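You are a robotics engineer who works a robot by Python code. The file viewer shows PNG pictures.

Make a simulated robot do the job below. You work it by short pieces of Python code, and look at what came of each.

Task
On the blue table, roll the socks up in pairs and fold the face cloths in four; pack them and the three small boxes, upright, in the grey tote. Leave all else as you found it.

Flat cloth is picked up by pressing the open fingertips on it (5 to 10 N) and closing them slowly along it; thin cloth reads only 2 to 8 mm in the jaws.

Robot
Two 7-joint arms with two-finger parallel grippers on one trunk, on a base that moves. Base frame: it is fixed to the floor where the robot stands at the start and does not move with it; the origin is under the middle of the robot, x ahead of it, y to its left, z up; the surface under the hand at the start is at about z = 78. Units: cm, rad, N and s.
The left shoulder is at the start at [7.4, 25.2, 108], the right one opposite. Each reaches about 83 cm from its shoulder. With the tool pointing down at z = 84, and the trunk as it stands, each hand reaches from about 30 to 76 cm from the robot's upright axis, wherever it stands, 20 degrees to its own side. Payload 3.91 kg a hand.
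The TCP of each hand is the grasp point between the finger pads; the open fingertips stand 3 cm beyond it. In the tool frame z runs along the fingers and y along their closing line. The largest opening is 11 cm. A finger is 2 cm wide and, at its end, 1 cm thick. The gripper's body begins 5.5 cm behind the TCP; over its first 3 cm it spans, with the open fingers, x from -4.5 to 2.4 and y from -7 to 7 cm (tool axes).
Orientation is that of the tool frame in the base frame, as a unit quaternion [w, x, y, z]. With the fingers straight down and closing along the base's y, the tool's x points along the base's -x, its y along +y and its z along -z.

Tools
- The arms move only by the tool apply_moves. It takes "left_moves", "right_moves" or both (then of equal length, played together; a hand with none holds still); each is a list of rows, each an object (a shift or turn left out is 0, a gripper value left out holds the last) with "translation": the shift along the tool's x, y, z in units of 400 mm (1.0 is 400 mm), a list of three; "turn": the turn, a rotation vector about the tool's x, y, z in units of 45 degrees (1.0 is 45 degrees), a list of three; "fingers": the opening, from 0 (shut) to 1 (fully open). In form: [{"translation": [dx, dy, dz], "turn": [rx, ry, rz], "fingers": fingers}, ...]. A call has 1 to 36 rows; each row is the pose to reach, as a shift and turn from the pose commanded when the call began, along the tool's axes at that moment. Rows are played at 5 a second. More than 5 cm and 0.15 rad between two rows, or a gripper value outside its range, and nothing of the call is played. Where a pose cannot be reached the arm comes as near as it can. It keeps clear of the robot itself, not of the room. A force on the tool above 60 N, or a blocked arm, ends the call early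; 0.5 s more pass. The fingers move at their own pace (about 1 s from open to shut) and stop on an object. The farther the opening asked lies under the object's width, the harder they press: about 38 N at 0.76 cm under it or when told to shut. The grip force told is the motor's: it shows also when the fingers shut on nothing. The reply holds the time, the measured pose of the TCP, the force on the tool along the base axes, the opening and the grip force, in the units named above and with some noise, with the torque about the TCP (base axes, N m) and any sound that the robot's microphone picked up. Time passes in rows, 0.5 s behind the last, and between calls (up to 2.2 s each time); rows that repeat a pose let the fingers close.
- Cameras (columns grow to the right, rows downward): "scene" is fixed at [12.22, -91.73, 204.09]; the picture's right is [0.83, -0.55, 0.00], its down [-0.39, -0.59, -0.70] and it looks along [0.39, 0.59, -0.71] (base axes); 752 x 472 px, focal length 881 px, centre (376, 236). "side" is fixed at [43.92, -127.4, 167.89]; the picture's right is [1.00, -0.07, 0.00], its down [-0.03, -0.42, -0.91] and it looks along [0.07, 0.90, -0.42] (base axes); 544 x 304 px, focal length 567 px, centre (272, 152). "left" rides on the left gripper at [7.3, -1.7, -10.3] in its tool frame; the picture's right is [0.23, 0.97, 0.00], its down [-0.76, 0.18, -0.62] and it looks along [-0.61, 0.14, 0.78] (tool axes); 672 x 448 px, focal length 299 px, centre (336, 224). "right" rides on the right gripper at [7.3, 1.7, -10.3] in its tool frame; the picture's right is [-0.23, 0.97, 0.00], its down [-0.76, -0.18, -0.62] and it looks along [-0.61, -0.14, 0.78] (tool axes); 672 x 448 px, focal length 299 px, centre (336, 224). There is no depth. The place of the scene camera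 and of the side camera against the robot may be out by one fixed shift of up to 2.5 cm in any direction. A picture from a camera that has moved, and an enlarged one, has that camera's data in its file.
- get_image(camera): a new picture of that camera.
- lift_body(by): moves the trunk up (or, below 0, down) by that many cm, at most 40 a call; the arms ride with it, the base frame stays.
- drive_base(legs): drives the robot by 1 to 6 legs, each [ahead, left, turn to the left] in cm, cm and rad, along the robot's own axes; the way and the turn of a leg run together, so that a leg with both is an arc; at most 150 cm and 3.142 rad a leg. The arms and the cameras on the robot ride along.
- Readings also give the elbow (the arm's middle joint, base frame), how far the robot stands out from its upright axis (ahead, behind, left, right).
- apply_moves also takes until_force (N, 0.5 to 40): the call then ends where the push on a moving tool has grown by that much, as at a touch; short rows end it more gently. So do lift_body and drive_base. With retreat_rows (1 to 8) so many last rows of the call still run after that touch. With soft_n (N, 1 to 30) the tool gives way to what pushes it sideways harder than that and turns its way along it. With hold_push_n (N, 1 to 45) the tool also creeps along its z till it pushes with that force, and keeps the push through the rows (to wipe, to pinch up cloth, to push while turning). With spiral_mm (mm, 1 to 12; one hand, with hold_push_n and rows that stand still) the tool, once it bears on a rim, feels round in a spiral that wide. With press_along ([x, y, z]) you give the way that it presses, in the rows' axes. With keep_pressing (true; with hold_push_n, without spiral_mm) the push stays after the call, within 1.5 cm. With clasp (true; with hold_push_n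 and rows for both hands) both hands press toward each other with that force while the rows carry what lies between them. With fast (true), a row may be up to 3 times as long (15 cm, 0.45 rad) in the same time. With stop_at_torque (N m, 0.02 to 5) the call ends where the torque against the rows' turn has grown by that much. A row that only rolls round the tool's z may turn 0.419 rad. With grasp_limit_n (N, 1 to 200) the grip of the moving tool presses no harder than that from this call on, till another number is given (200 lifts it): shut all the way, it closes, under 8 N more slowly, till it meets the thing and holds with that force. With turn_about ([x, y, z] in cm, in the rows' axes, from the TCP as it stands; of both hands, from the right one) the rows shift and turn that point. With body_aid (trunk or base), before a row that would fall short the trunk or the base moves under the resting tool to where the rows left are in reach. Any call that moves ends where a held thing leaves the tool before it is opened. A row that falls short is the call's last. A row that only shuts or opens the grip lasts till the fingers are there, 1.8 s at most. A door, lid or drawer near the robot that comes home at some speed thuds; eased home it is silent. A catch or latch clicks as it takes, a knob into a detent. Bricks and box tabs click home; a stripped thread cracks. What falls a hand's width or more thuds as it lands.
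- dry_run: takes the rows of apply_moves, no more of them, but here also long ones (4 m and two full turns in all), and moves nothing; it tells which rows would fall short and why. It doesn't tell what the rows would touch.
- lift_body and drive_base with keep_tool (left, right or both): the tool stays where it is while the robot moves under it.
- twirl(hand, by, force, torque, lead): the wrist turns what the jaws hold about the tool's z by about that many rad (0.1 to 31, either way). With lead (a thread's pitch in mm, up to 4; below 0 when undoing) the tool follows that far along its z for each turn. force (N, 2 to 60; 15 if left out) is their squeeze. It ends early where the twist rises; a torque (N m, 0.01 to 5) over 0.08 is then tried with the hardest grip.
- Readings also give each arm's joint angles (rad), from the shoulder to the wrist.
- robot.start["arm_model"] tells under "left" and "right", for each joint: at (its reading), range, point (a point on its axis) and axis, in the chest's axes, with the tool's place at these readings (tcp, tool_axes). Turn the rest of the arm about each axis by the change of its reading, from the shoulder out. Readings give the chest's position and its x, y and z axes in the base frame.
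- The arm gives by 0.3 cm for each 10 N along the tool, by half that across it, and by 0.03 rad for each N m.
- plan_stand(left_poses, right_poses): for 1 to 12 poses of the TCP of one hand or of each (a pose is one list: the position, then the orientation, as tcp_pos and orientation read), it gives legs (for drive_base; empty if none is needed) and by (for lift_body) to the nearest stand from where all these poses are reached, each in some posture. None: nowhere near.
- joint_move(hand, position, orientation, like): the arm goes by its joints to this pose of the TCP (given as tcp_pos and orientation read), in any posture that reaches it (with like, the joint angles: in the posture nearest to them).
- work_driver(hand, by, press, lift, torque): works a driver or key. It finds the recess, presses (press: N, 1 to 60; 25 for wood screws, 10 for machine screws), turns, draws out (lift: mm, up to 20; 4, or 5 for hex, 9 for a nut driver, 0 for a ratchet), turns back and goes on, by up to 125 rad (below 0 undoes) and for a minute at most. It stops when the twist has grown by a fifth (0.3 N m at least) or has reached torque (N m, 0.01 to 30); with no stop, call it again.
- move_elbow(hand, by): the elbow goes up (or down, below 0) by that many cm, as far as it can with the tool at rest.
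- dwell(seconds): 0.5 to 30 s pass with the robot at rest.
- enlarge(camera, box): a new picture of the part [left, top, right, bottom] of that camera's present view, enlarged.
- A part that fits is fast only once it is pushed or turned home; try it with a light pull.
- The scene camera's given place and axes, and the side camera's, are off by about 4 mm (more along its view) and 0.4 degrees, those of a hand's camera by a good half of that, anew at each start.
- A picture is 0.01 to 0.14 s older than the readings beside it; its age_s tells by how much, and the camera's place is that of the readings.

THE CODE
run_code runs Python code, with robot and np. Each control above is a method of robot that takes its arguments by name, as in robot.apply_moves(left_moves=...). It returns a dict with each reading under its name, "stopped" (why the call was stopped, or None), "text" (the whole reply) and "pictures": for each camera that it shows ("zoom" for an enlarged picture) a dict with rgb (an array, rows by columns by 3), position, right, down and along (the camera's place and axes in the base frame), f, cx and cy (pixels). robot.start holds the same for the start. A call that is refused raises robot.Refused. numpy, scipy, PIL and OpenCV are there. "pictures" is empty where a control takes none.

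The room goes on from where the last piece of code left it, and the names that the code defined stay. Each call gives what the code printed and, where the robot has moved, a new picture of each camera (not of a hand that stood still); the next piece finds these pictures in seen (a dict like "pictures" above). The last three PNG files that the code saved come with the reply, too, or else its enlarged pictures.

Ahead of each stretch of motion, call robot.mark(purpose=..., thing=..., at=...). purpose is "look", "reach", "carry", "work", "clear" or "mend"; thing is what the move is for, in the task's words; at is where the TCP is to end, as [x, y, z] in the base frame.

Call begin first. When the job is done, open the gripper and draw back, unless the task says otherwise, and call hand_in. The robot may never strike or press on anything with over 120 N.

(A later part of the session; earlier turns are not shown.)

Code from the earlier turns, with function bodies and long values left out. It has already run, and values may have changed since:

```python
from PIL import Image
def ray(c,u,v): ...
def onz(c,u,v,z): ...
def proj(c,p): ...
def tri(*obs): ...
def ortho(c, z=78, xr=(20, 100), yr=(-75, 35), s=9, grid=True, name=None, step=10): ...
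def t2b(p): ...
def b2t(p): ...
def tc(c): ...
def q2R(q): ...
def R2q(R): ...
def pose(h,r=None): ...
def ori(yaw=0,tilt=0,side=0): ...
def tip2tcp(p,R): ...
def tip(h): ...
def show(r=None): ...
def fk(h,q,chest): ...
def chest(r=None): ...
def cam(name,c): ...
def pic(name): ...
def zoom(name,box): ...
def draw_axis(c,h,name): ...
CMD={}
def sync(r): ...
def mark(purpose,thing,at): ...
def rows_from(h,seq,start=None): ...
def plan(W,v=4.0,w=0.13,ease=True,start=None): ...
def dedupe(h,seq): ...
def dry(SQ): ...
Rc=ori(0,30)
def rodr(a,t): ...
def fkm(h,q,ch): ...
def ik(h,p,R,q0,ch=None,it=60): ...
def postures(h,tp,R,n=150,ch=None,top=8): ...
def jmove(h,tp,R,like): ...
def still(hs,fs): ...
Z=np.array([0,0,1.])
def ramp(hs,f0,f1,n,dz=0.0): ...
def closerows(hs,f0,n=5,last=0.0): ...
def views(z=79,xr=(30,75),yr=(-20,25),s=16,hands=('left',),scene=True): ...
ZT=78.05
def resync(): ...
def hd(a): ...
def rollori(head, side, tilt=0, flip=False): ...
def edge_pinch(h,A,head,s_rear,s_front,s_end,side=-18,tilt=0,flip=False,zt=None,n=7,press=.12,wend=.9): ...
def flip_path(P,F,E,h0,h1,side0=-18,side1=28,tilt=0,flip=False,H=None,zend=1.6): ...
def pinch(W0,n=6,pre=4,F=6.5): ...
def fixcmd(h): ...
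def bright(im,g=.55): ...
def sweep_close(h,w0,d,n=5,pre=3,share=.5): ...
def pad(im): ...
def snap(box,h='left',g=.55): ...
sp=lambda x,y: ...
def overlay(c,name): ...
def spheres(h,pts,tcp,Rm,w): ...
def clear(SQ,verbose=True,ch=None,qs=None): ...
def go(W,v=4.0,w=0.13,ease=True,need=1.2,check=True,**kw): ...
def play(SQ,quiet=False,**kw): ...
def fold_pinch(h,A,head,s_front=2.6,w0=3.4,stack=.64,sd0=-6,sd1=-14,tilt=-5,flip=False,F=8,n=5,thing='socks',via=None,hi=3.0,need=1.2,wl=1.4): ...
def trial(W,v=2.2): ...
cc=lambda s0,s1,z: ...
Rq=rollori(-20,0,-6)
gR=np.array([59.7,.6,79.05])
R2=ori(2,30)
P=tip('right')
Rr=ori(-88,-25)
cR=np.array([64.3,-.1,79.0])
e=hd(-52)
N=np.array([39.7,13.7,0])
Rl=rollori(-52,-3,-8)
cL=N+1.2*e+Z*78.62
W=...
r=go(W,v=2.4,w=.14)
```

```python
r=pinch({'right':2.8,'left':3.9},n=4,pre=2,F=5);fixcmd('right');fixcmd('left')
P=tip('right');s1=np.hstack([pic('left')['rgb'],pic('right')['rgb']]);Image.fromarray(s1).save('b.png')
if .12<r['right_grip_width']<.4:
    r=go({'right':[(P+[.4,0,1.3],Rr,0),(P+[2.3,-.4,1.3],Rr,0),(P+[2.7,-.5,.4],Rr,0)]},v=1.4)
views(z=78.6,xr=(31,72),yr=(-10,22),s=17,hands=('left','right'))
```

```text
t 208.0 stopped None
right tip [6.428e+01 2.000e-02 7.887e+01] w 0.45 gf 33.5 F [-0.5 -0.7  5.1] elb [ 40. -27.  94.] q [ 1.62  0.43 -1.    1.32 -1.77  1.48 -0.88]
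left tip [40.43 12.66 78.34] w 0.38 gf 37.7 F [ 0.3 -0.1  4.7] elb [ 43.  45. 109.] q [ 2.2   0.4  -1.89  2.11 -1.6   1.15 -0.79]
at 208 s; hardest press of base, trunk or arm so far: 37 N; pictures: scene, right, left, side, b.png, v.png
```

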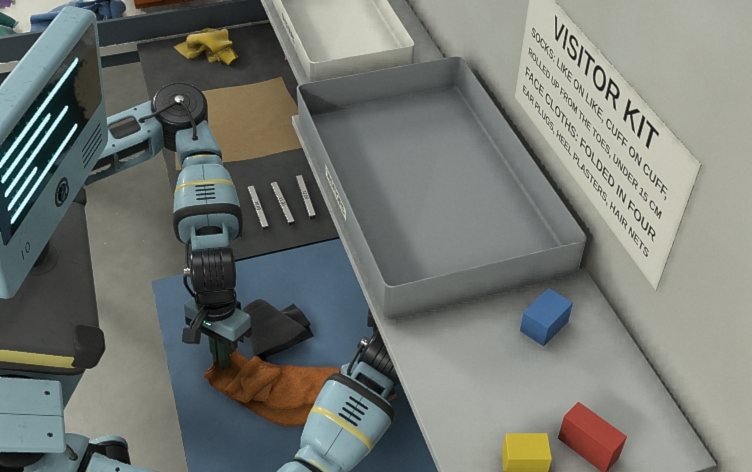

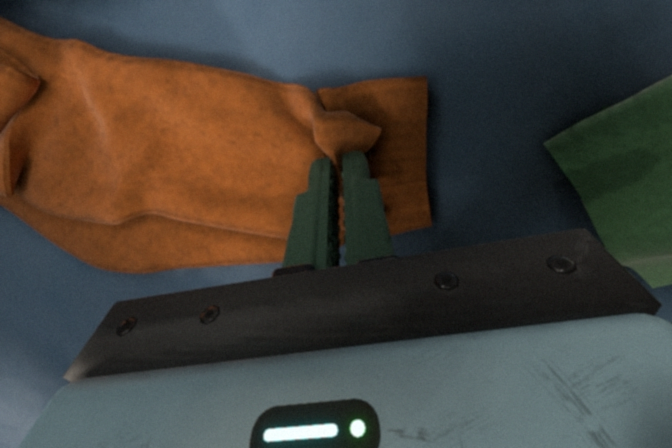

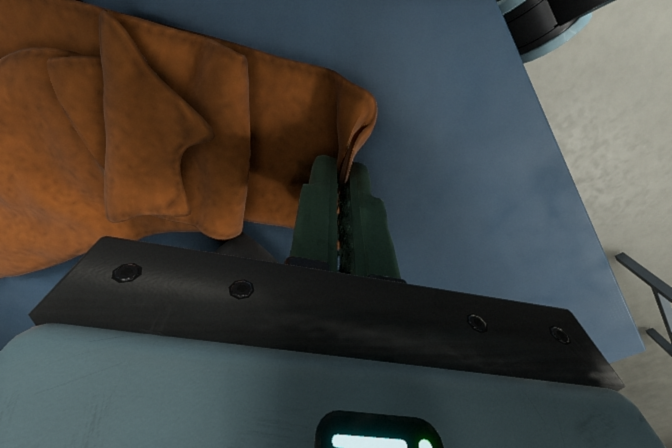

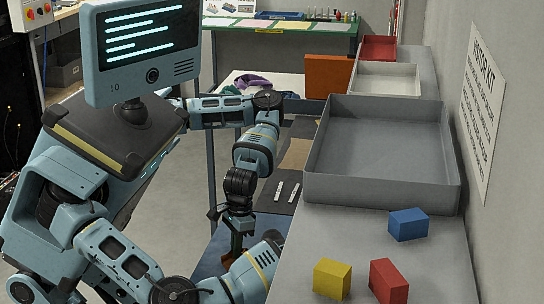

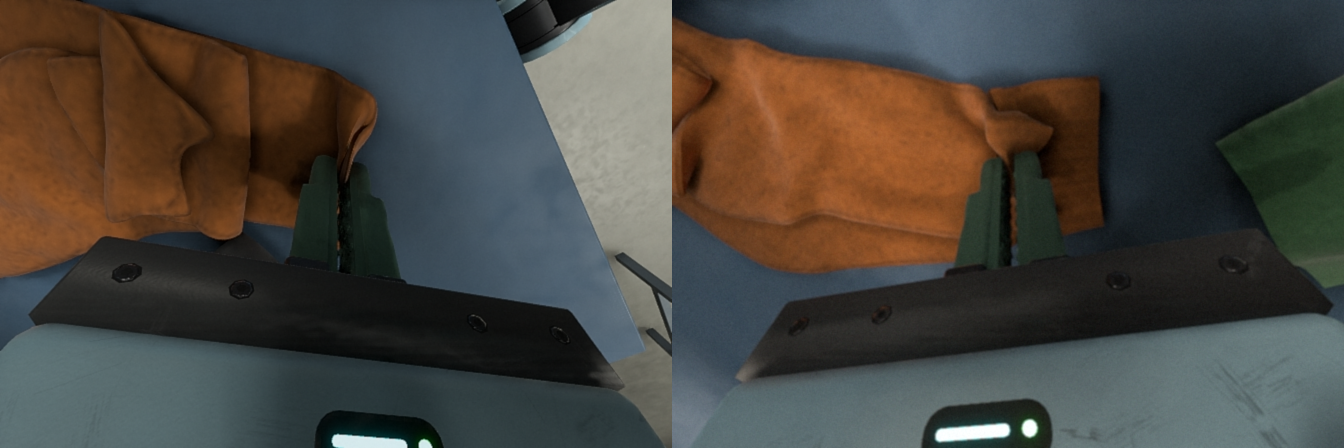

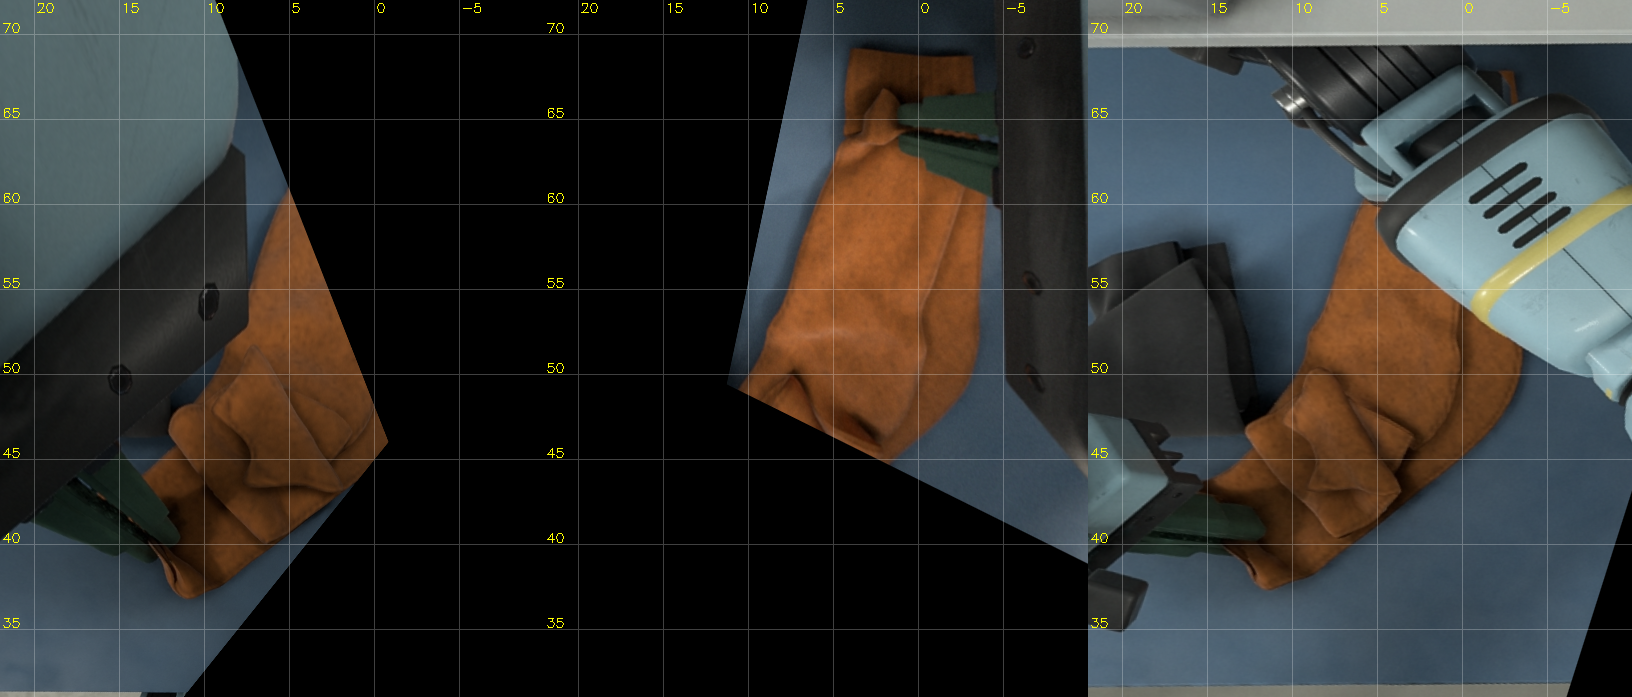

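```python
r=go({'right':[(P+[.2,0,1.2],Rr,0),(P+[1.0,-.2,2.0],Rr,0)]},v=1.4)
views(z=78.4,xr=(45,75),yr=(-10,14),s=20,hands=('right',),scene=False)
```

```text
t 209.5 stopped None
right tip [65.28 -0.24 80.75] w 0.45 gf 32.4 F [-0.2  0.4 -0.3] elb [ 40. -27.  95.] q [ 1.67  0.41 -0.99  1.28 -1.75  1.52 -0.89]
at 210 s; hardest press of base, trunk or arm so far: 37 N; pictures: scene, right, side, v.png
```

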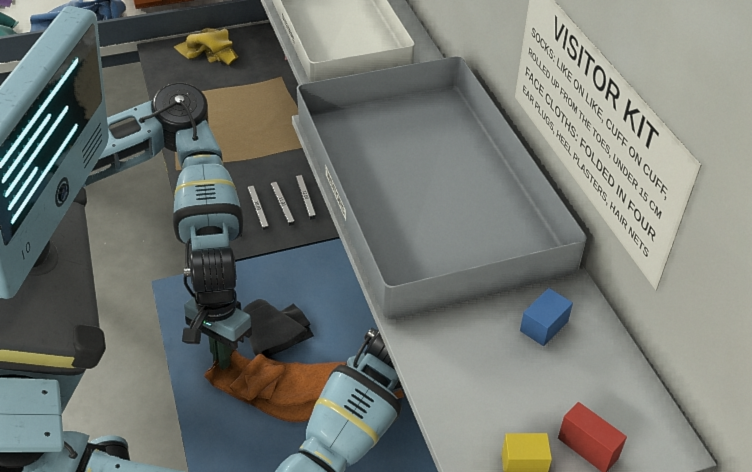

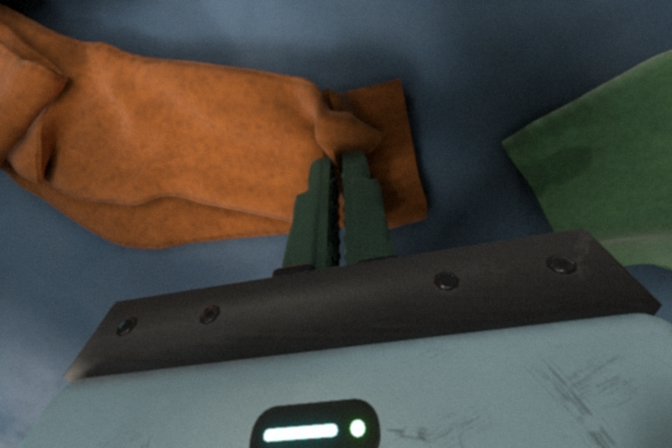

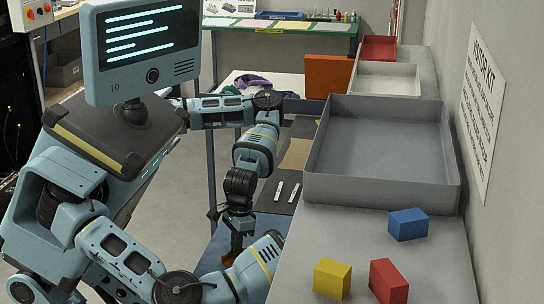

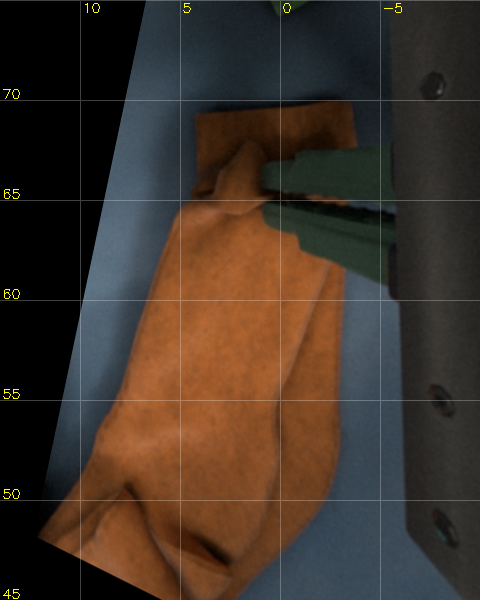

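```python
resync()
E=np.array([67.5,-.7,78.98])
r=go({'right':[(E+[-.5,0,1.3],Rr,0),(E,Rr,0)]},v=1.4)
mark('clear','orange socks',[54,-21,93])
r=go({'right':[(E+[0,0,.1],Rr,2.6),(E+[-.3,-1.5,3],Rr,2.8),([61,-12,86],ori(-75,-22),3),([54,-21,89],ori(-60,-15),4)]},v=2.8)
views(z=78.6,xr=(31,72),yr=(-10,22),s=17,hands=('left','right'))
```

```text
t 211.1 stopped None
right tip [67.5  -0.72 79.01] w 0.45 gf 32.6 F [-2.1  0.8  2.4] elb [ 41. -25.  96.] q [ 1.69  0.35 -1.    1.11 -1.75  1.5  -1.  ]
  clearance (-2.6, 'right', 8, 'wrist', 'shelf', [61.0, -23.0, 108.0]) end q [ 1.69  0.93 -0.89  1.7  -1.52  1.88 -1.36]
Traceback (most recent call last):
  File "code68", line 6, in <module>
    r=go({'right':[(E+[0,0,.1],Rr,2.6),(E+[-.3,-1.5,3],Rr,2.8),([61,-12,86],ori(-75,-22),3),([54,-21,89],ori(-60,-15),4)]},v=2.8)
  File "code46", line 32, in go
    if c<need: clear(SQ);raise RuntimeError('too close')
                         ^^^^^^^^^^^^^^^^^^^^^^^^^^^^^^^
RuntimeError: too close
at 211 s; hardest press of base, trunk or arm so far: 37 N; pictures: scene, right, side
```

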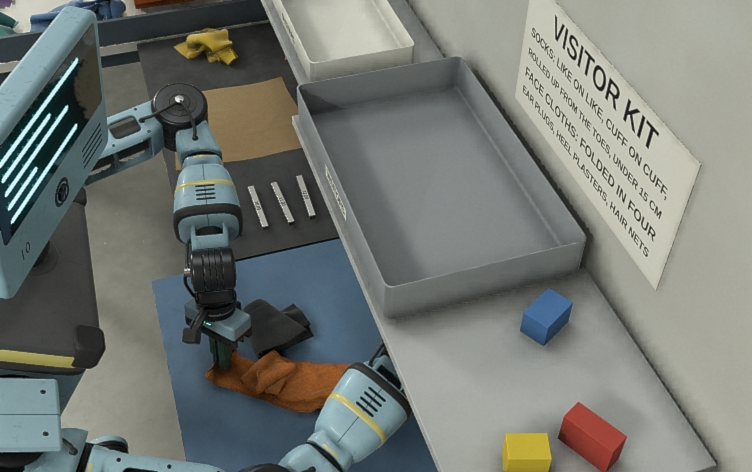

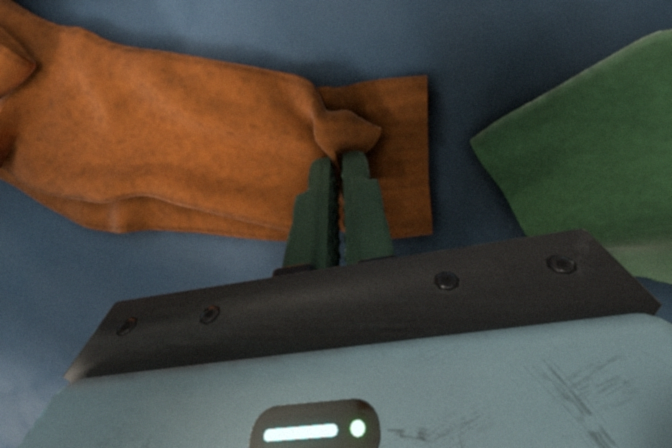

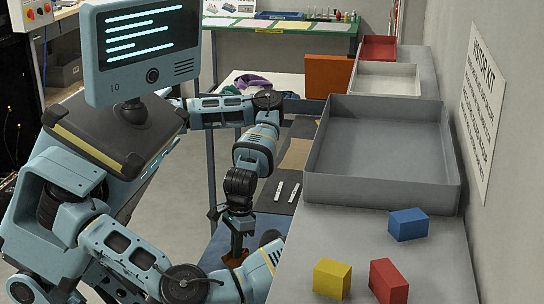

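```python
mark('mend','orange socks',CMD['right'][0]+[1.5,0,.5])
p,R=CMD['right']
r=play({'right':[(p+[0,0,.15],R,1.5),(p+[0,0,.3],R,1.5),(p+[0,0,.4],R,1.5),(p+[0,0,.45],R,1.5)]})
a=pic('right')['rgb']
Image.fromarray(a).save('b.png')
```

```text
t 212.6 stopped None
right tip [67.54 -0.7  79.31] w 1.54 gf 0.0 F [-0.1  0.2 -0.3] elb [ 41. -25.  96.] q [ 1.69  0.36 -1.    1.12 -1.75  1.5  -0.99]
at 213 s; hardest press of base, trunk or arm so far: 37 N; pictures: scene, right, side, b.png
```

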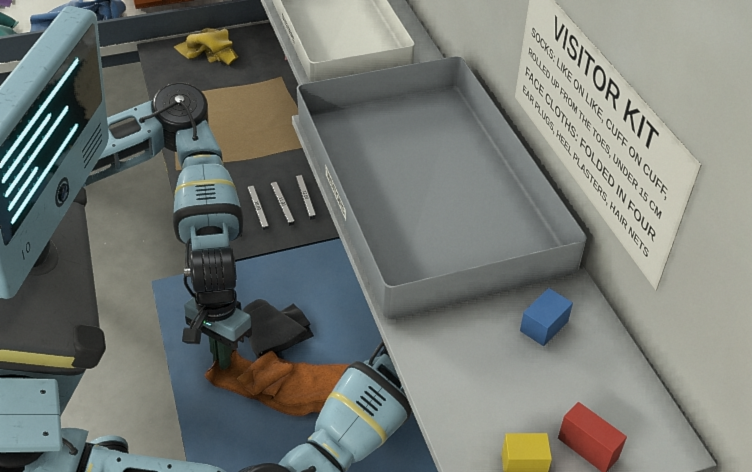

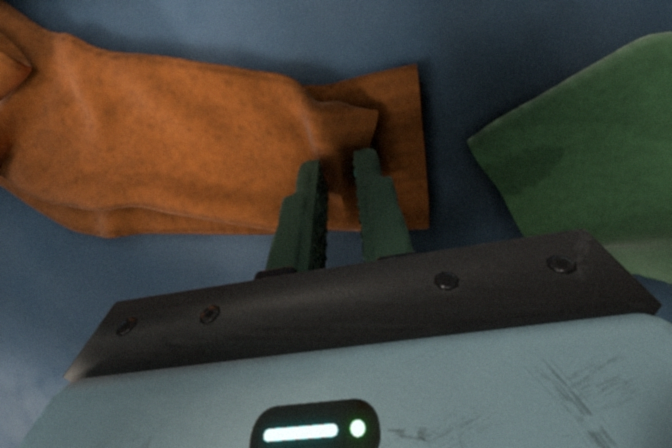

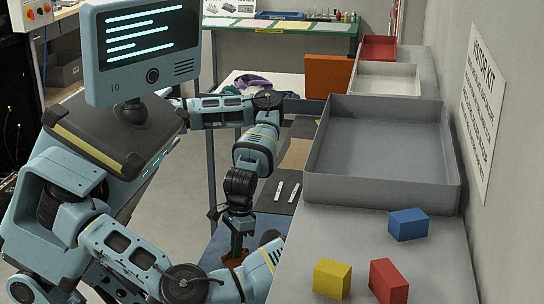

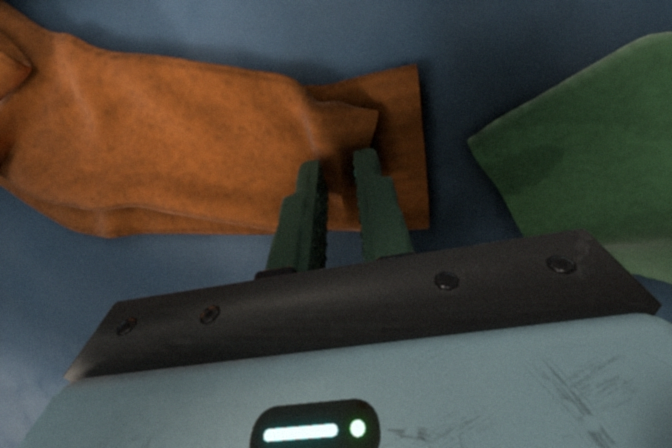

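```python
resync()
c=np.array([66.6,-.5,78.98]);dd=hd(-12)
r=go({'right':[(c+[.3,0,.35],Rr,1.5),(c,Rr,1.5)]},v=1.2,ease=False,quiet=True)
p=tip2tcp(c,Rr)
r=play({'right':[(p,Rr,None)]*2+[(p+dd*s,Rr,None) for s in(.5,1.2,1.9,2.6,3.2,3.6)]},hold_push_n=2.5)
views(z=78.5,xr=(55,78),yr=(-10,10),s=24,hands=('right',),scene=False)
```

```text
t 215.7 stopped None
right tip [69.99 -1.09 78.92] w 1.44 gf 0.1 F [-1.7  0.9  3.3] elb [ 42. -23.  97.] q [ 1.74  0.29 -1.    0.93 -1.74  1.49 -1.1 ]
at 216 s; hardest press of base, trunk or arm so far: 37 N; pictures: scene, right, side, v.png
```

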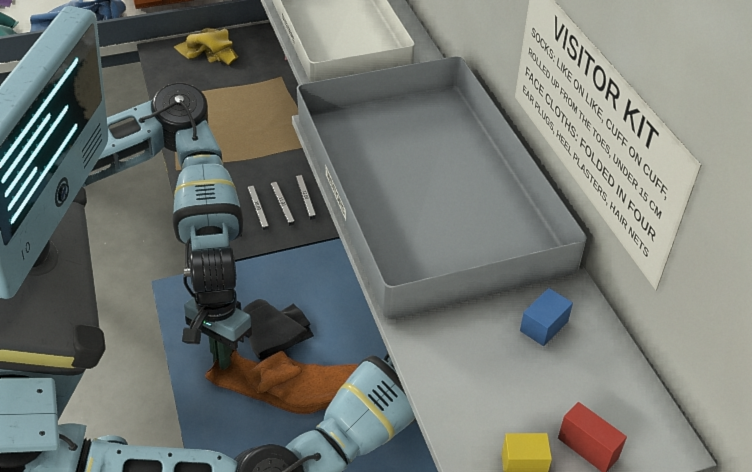

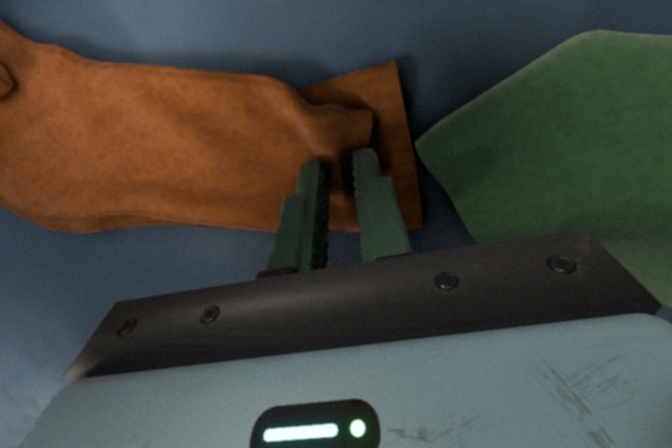

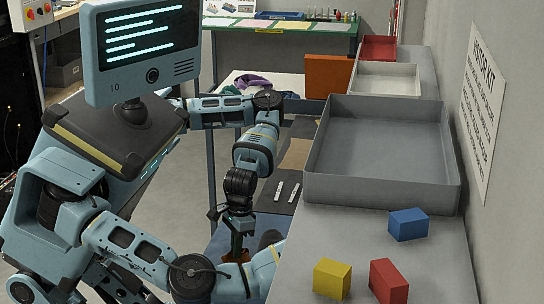

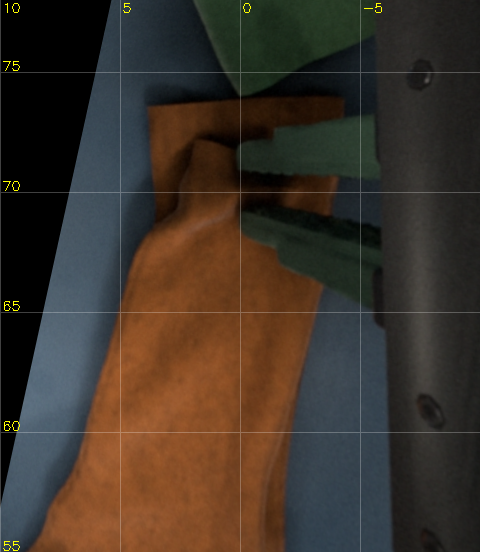

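```python
p,R=CMD['right']
r=play({'right':[(p+dd*s,Rr,None) for s in(.4,.9,1.4,1.8)]},hold_push_n=2.3)
a=pic('right')['rgb']
P=tip('right');fixcmd('right')
mark('clear','orange socks',[50,-21,91])
r=go({'right':[(P+[-.5,0,2.2],Rr,2),([63,-7,82],ori(-80,-27),3),([52,-16,84],ori(-70,-25),4),([49,-22,87],ori(-60,-20),4)]},v=3)
views(z=78.6,xr=(31,76),yr=(-10,22),s=17,hands=('left',))
Image.fromarray(a).save('b.png')
```

```text
t 217.2 stopped None
right tip [71.69 -1.45 78.92] w 1.47 gf 1.4 F [-2.8  0.9  4.3] elb [ 43. -21.  98.] q [ 1.78  0.23 -1.    0.77 -1.74  1.48 -1.19]
t 220.5 stopped None
right tip [ 49.08 -22.03  86.93] w 3.95 gf 0.0 F [-0.1 -0.  -0.3] elb [ 27. -44.  99.] q [ 1.54  1.07 -0.81  1.84 -1.41  1.8  -1.36]
at 221 s; hardest press of base, trunk or arm so far: 37 N; pictures: scene, right, side, v.png, b.png
```

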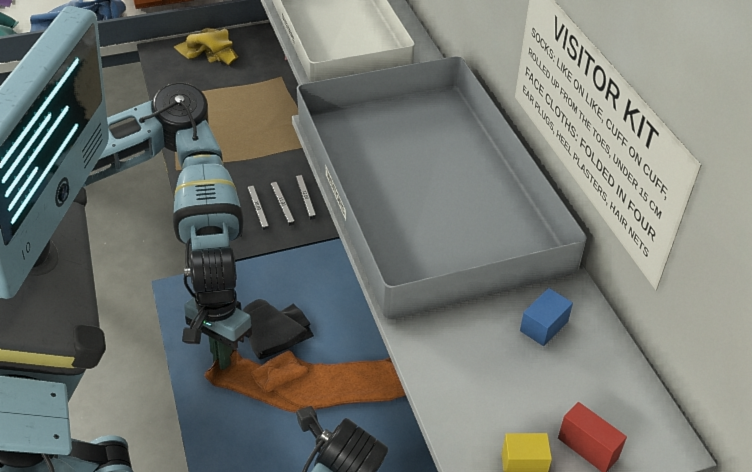

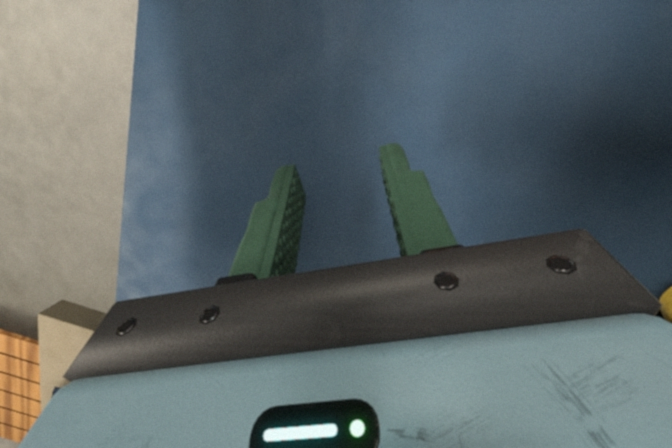

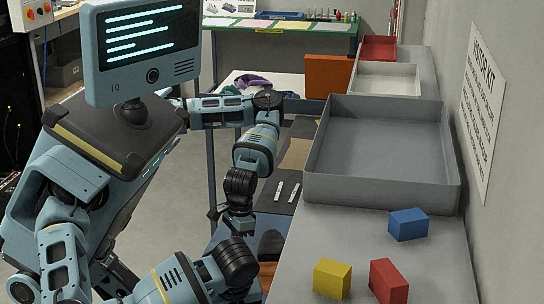

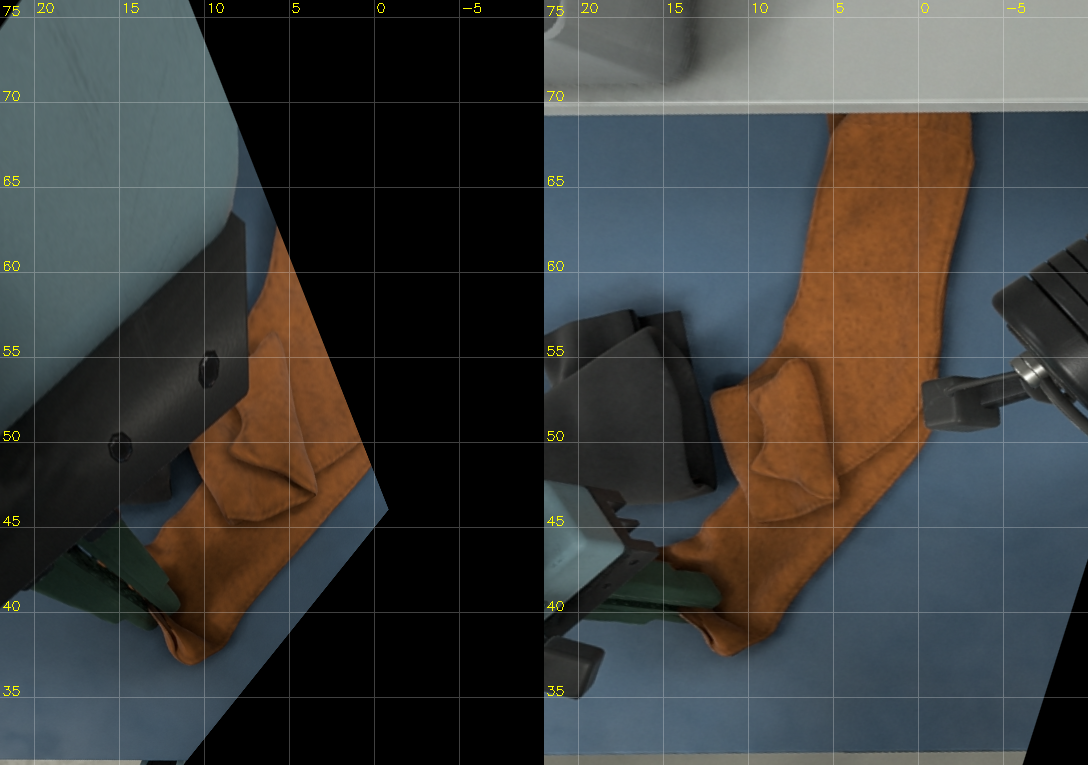

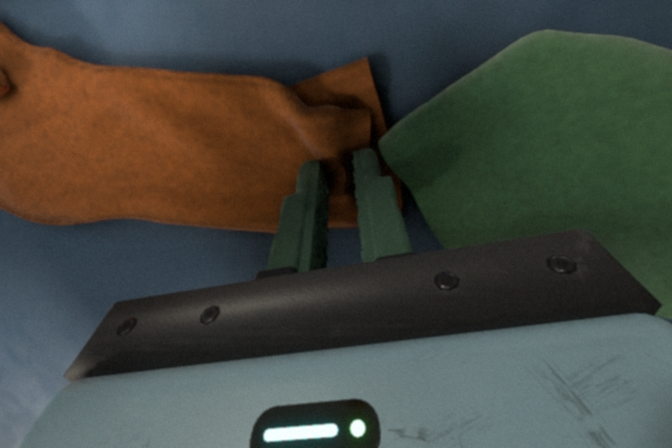

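```python
P=tip('left');P[2]=ZT
Wf=[(P+[-3.2,.3,1.8],rollori(-48,-6,-10),0),(np.array([38.6,11.8,ZT+5.5]),rollori(-40,6,-10),0),(np.array([43,9,ZT+7.8]),rollori(-30,22,-10),0),(np.array([47.5,7.2,ZT+5.6]),rollori(-22,34,-14),0),(np.array([49.6,6.5,ZT+2.2]),rollori(-18,38,-16),0)]
mark('work','orange socks',tip2tcp(*Wf[-1][:2]))
r=go({'left':Wf[:3]},v=2)
Image.fromarray(snap([200,320,320,420],g=1)).save('b.png')
views(z=78.6,xr=(31,76),yr=(-10,22),s=17,hands=('left',))
```

```text
t 223.0 stopped None
left tip [43.01  9.02 85.74] w 0.38 gf 37.9 F [ 0.7 -0.2  0.1] elb [ 45.  38. 111.] q [ 2.23  0.19 -1.76  1.63 -1.05  1.5  -0.68]
at 223 s; hardest press of base, trunk or arm so far: 37 N; pictures: scene, left, side, b.png, v.png
```

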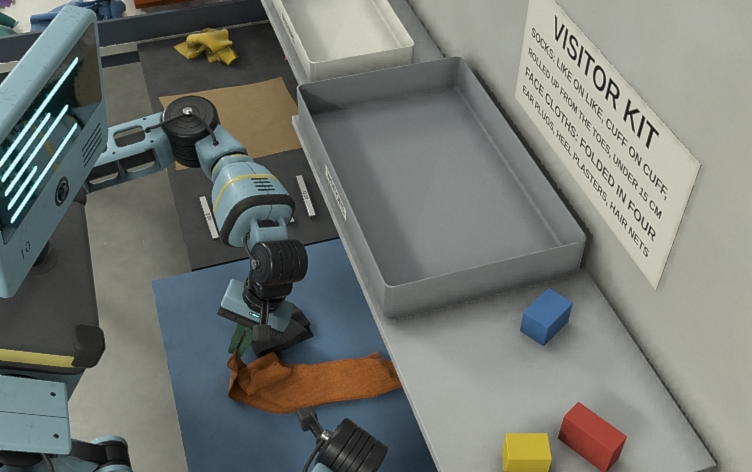

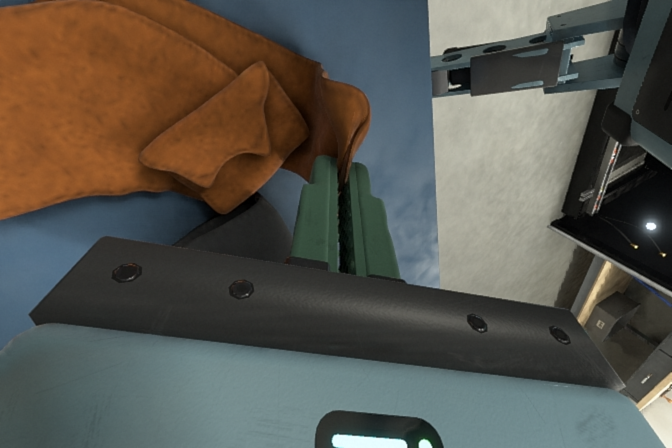

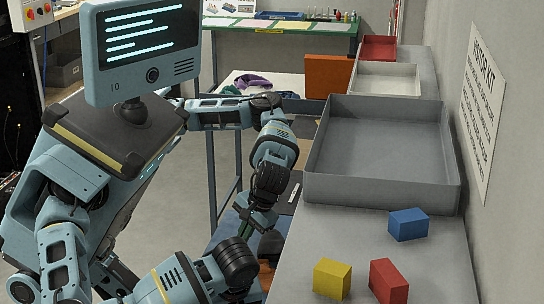

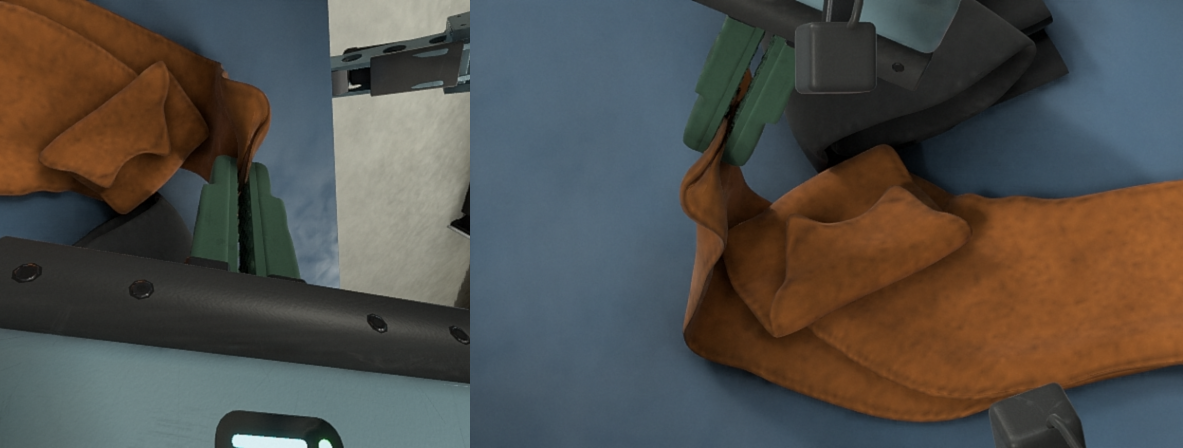

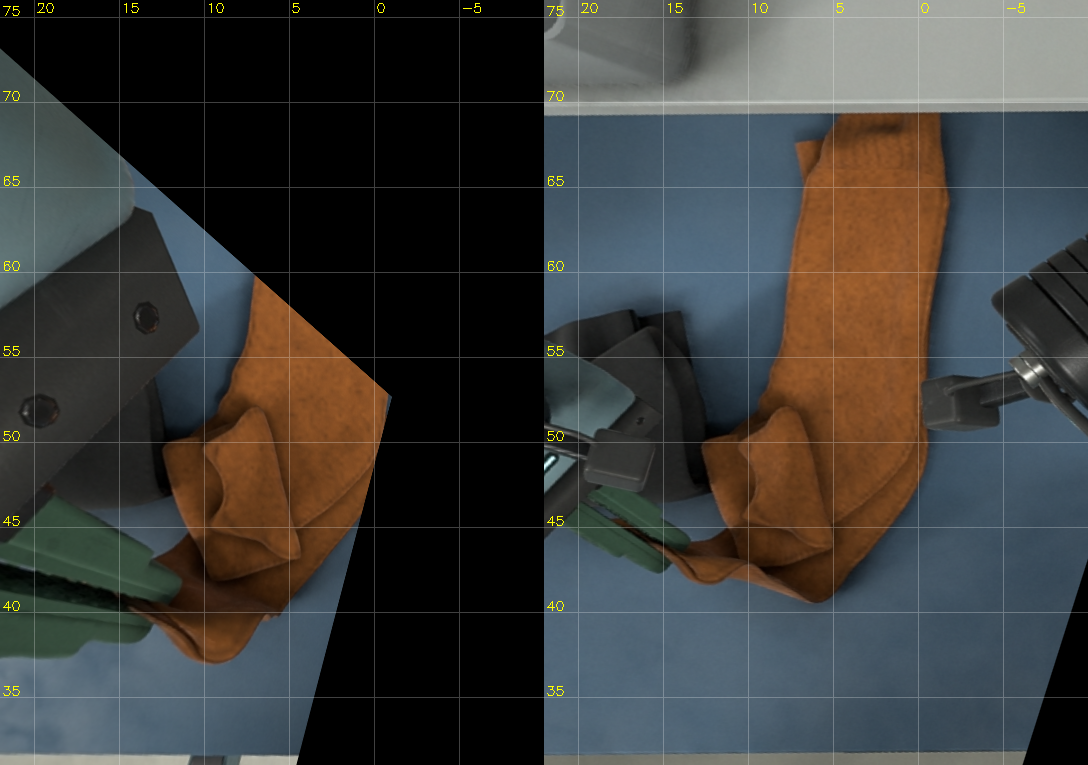

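```python
resync()
E=np.array([48.0,4.9,ZT+2.0]);e=hd(-45);R1=rollori(-45,36,-12)
r=go({'left':[(np.array([46.3,7.2,ZT+5.8]),rollori(-40,32,-12),0),(E,R1,0)]},v=1.8)
s1=snap([215,330,335,430],g=1)
mark('clear','orange socks',[44,8,87])
r=go({'left':[(E+.4*e+.2*Z,R1,1.7),(E+1.5*e+1.6*Z,rollori(-45,30,-14),2),(E-1*e+3.2*Z,rollori(-43,12,-12),3),(E-5*e+3.6*Z,rollori(-40,-8,-8),3.8)]},v=2.2)
Image.fromarray(np.vstack([s1,snap([215,330,335,430],g=1)])).save('b.png')
views(z=79.5,xr=(36,76),yr=(-10,20),s=19,hands=('left',))
```

```text
t 224.9 stopped None
left tip [48.01  4.95 80.06] w 0.38 gf 37.2 F [ 1.3 -0.3  0. ] elb [ 43.  24. 104.] q [ 2.04 -0.23 -1.84  0.83 -1.07  1.86 -1.21]
t 226.9 stopped None
left tip [44.53  8.41 83.67] w 3.67 gf 0.1 F [ 0.  -0.1  0.1] elb [ 44.  43. 113.] q [ 2.29  0.33 -1.82  2.01 -1.54  1.13 -0.61]
at 227 s; hardest press of base, trunk or arm so far: 37 N; pictures: scene, left, side, b.png, v.png
```

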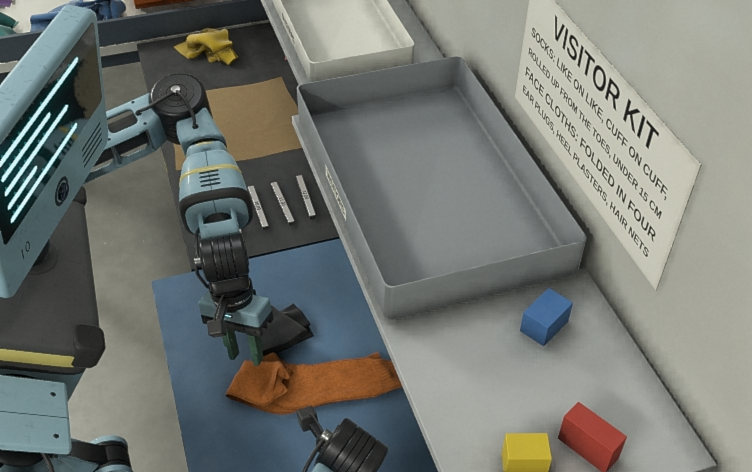

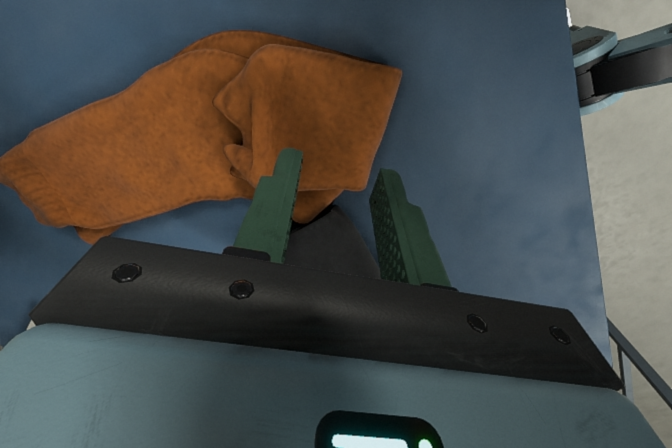

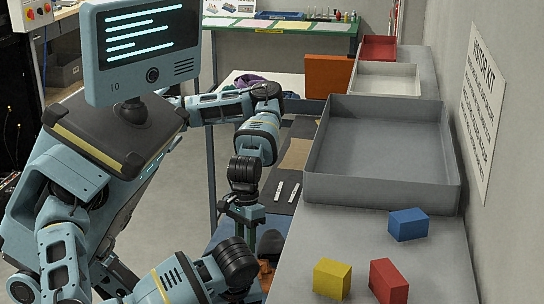

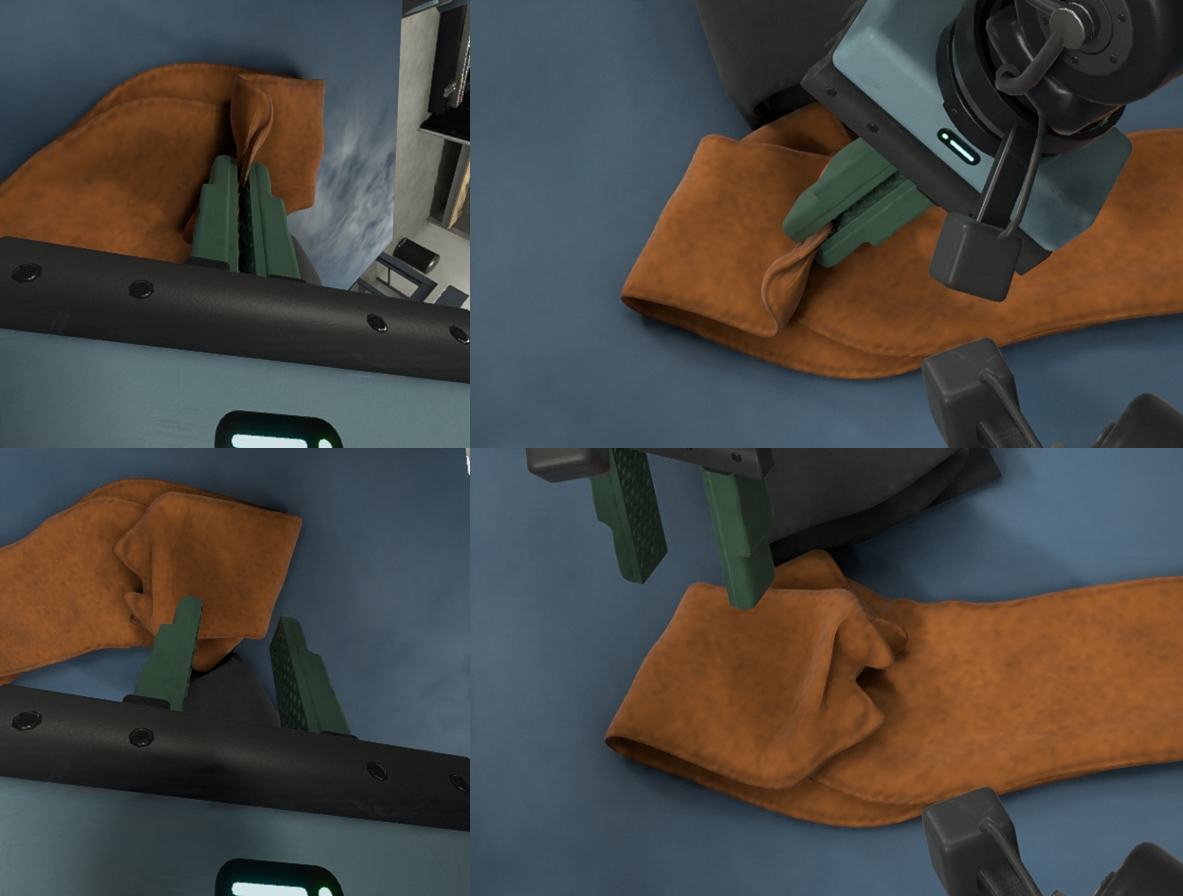

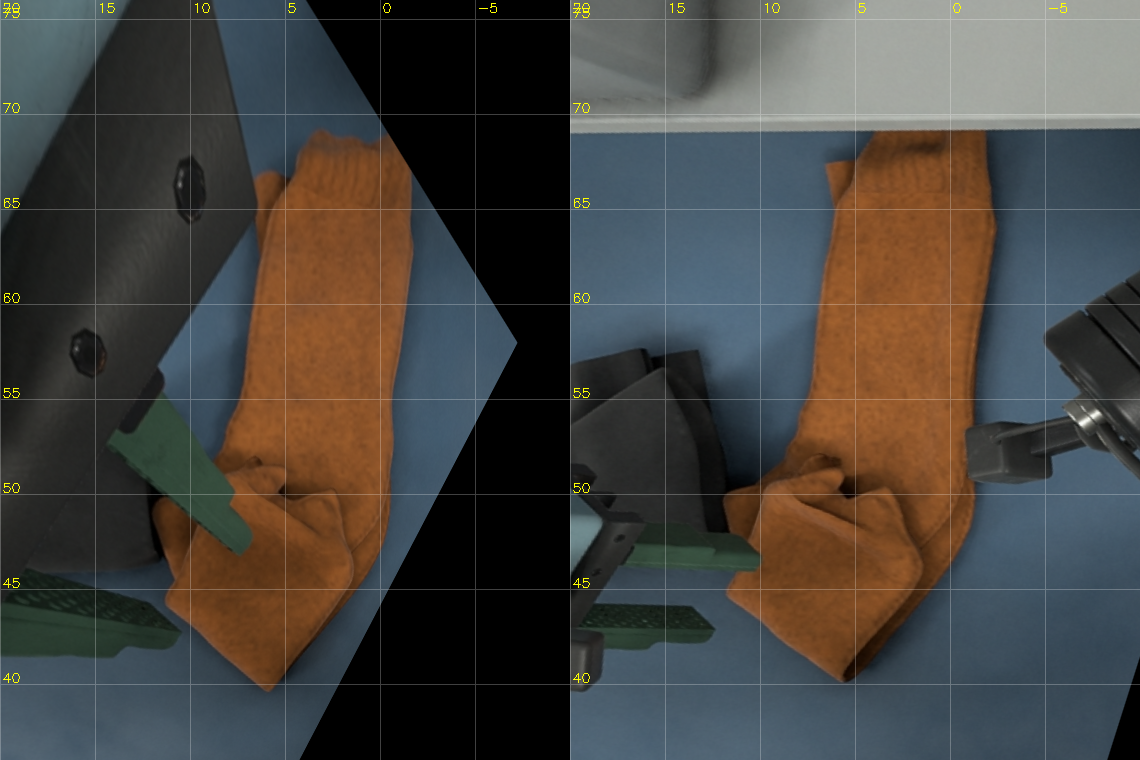

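```python
A=np.array([42.4,8.6,0])
r=fold_pinch('left',A,-42,s_front=3.2,w0=4.1,stack=.8,sd0=-7,sd1=-15,tilt=-8,thing='orange socks',hi=2.4,wl=1.5)
s1=snap([205,330,325,430],g=1)
P=tip('left');dr=np.array([-6.5,-.6,0]);P2=P+dr
F_=np.array([50.6,4.6,0])+dr
Wf=[(P+dr*.55+.7*Z,rollori(-38,-6,-8),0),(P2+2*Z,rollori(-34,2,-8),0),((P2*[1,1,0]+F_)/2+Z*(ZT+5.6),rollori(-27,20,-10),0),(F_+Z*(ZT+6.6),rollori(-20,33,-14),0)]
mark('work','orange socks',[52,4,83])
if r['left_grip_width']>.15: r=go({'left':Wf},v=1.9)
Image.fromarray(np.vstack([s1,snap([195,330,315,430],g=1)])).save('b.png')
views(z=78.5,xr=(33,68),yr=(-10,18),s=20,hands=('left',))
```

```text
t 230.8 stopped None
left tip [44.37  6.69 78.81] w 0.8 gf 9.4 F [-1.3  1.   7. ] elb [ 44.  42. 110.] q [ 2.21  0.31 -1.91  2.04 -1.8   1.   -0.53]
t 233.2 stopped None
left tip [44.1   4.05 84.52] w 0.73 gf 6.6 F [ 1.2 -0.6 -0.1] elb [ 45.  33. 107.] q [ 2.1   0.04 -1.72  1.3  -0.95  1.58 -0.63]
at 233 s; hardest press of base, trunk or arm so far: 37 N; pictures: scene, left, side, b.png, v.png
```

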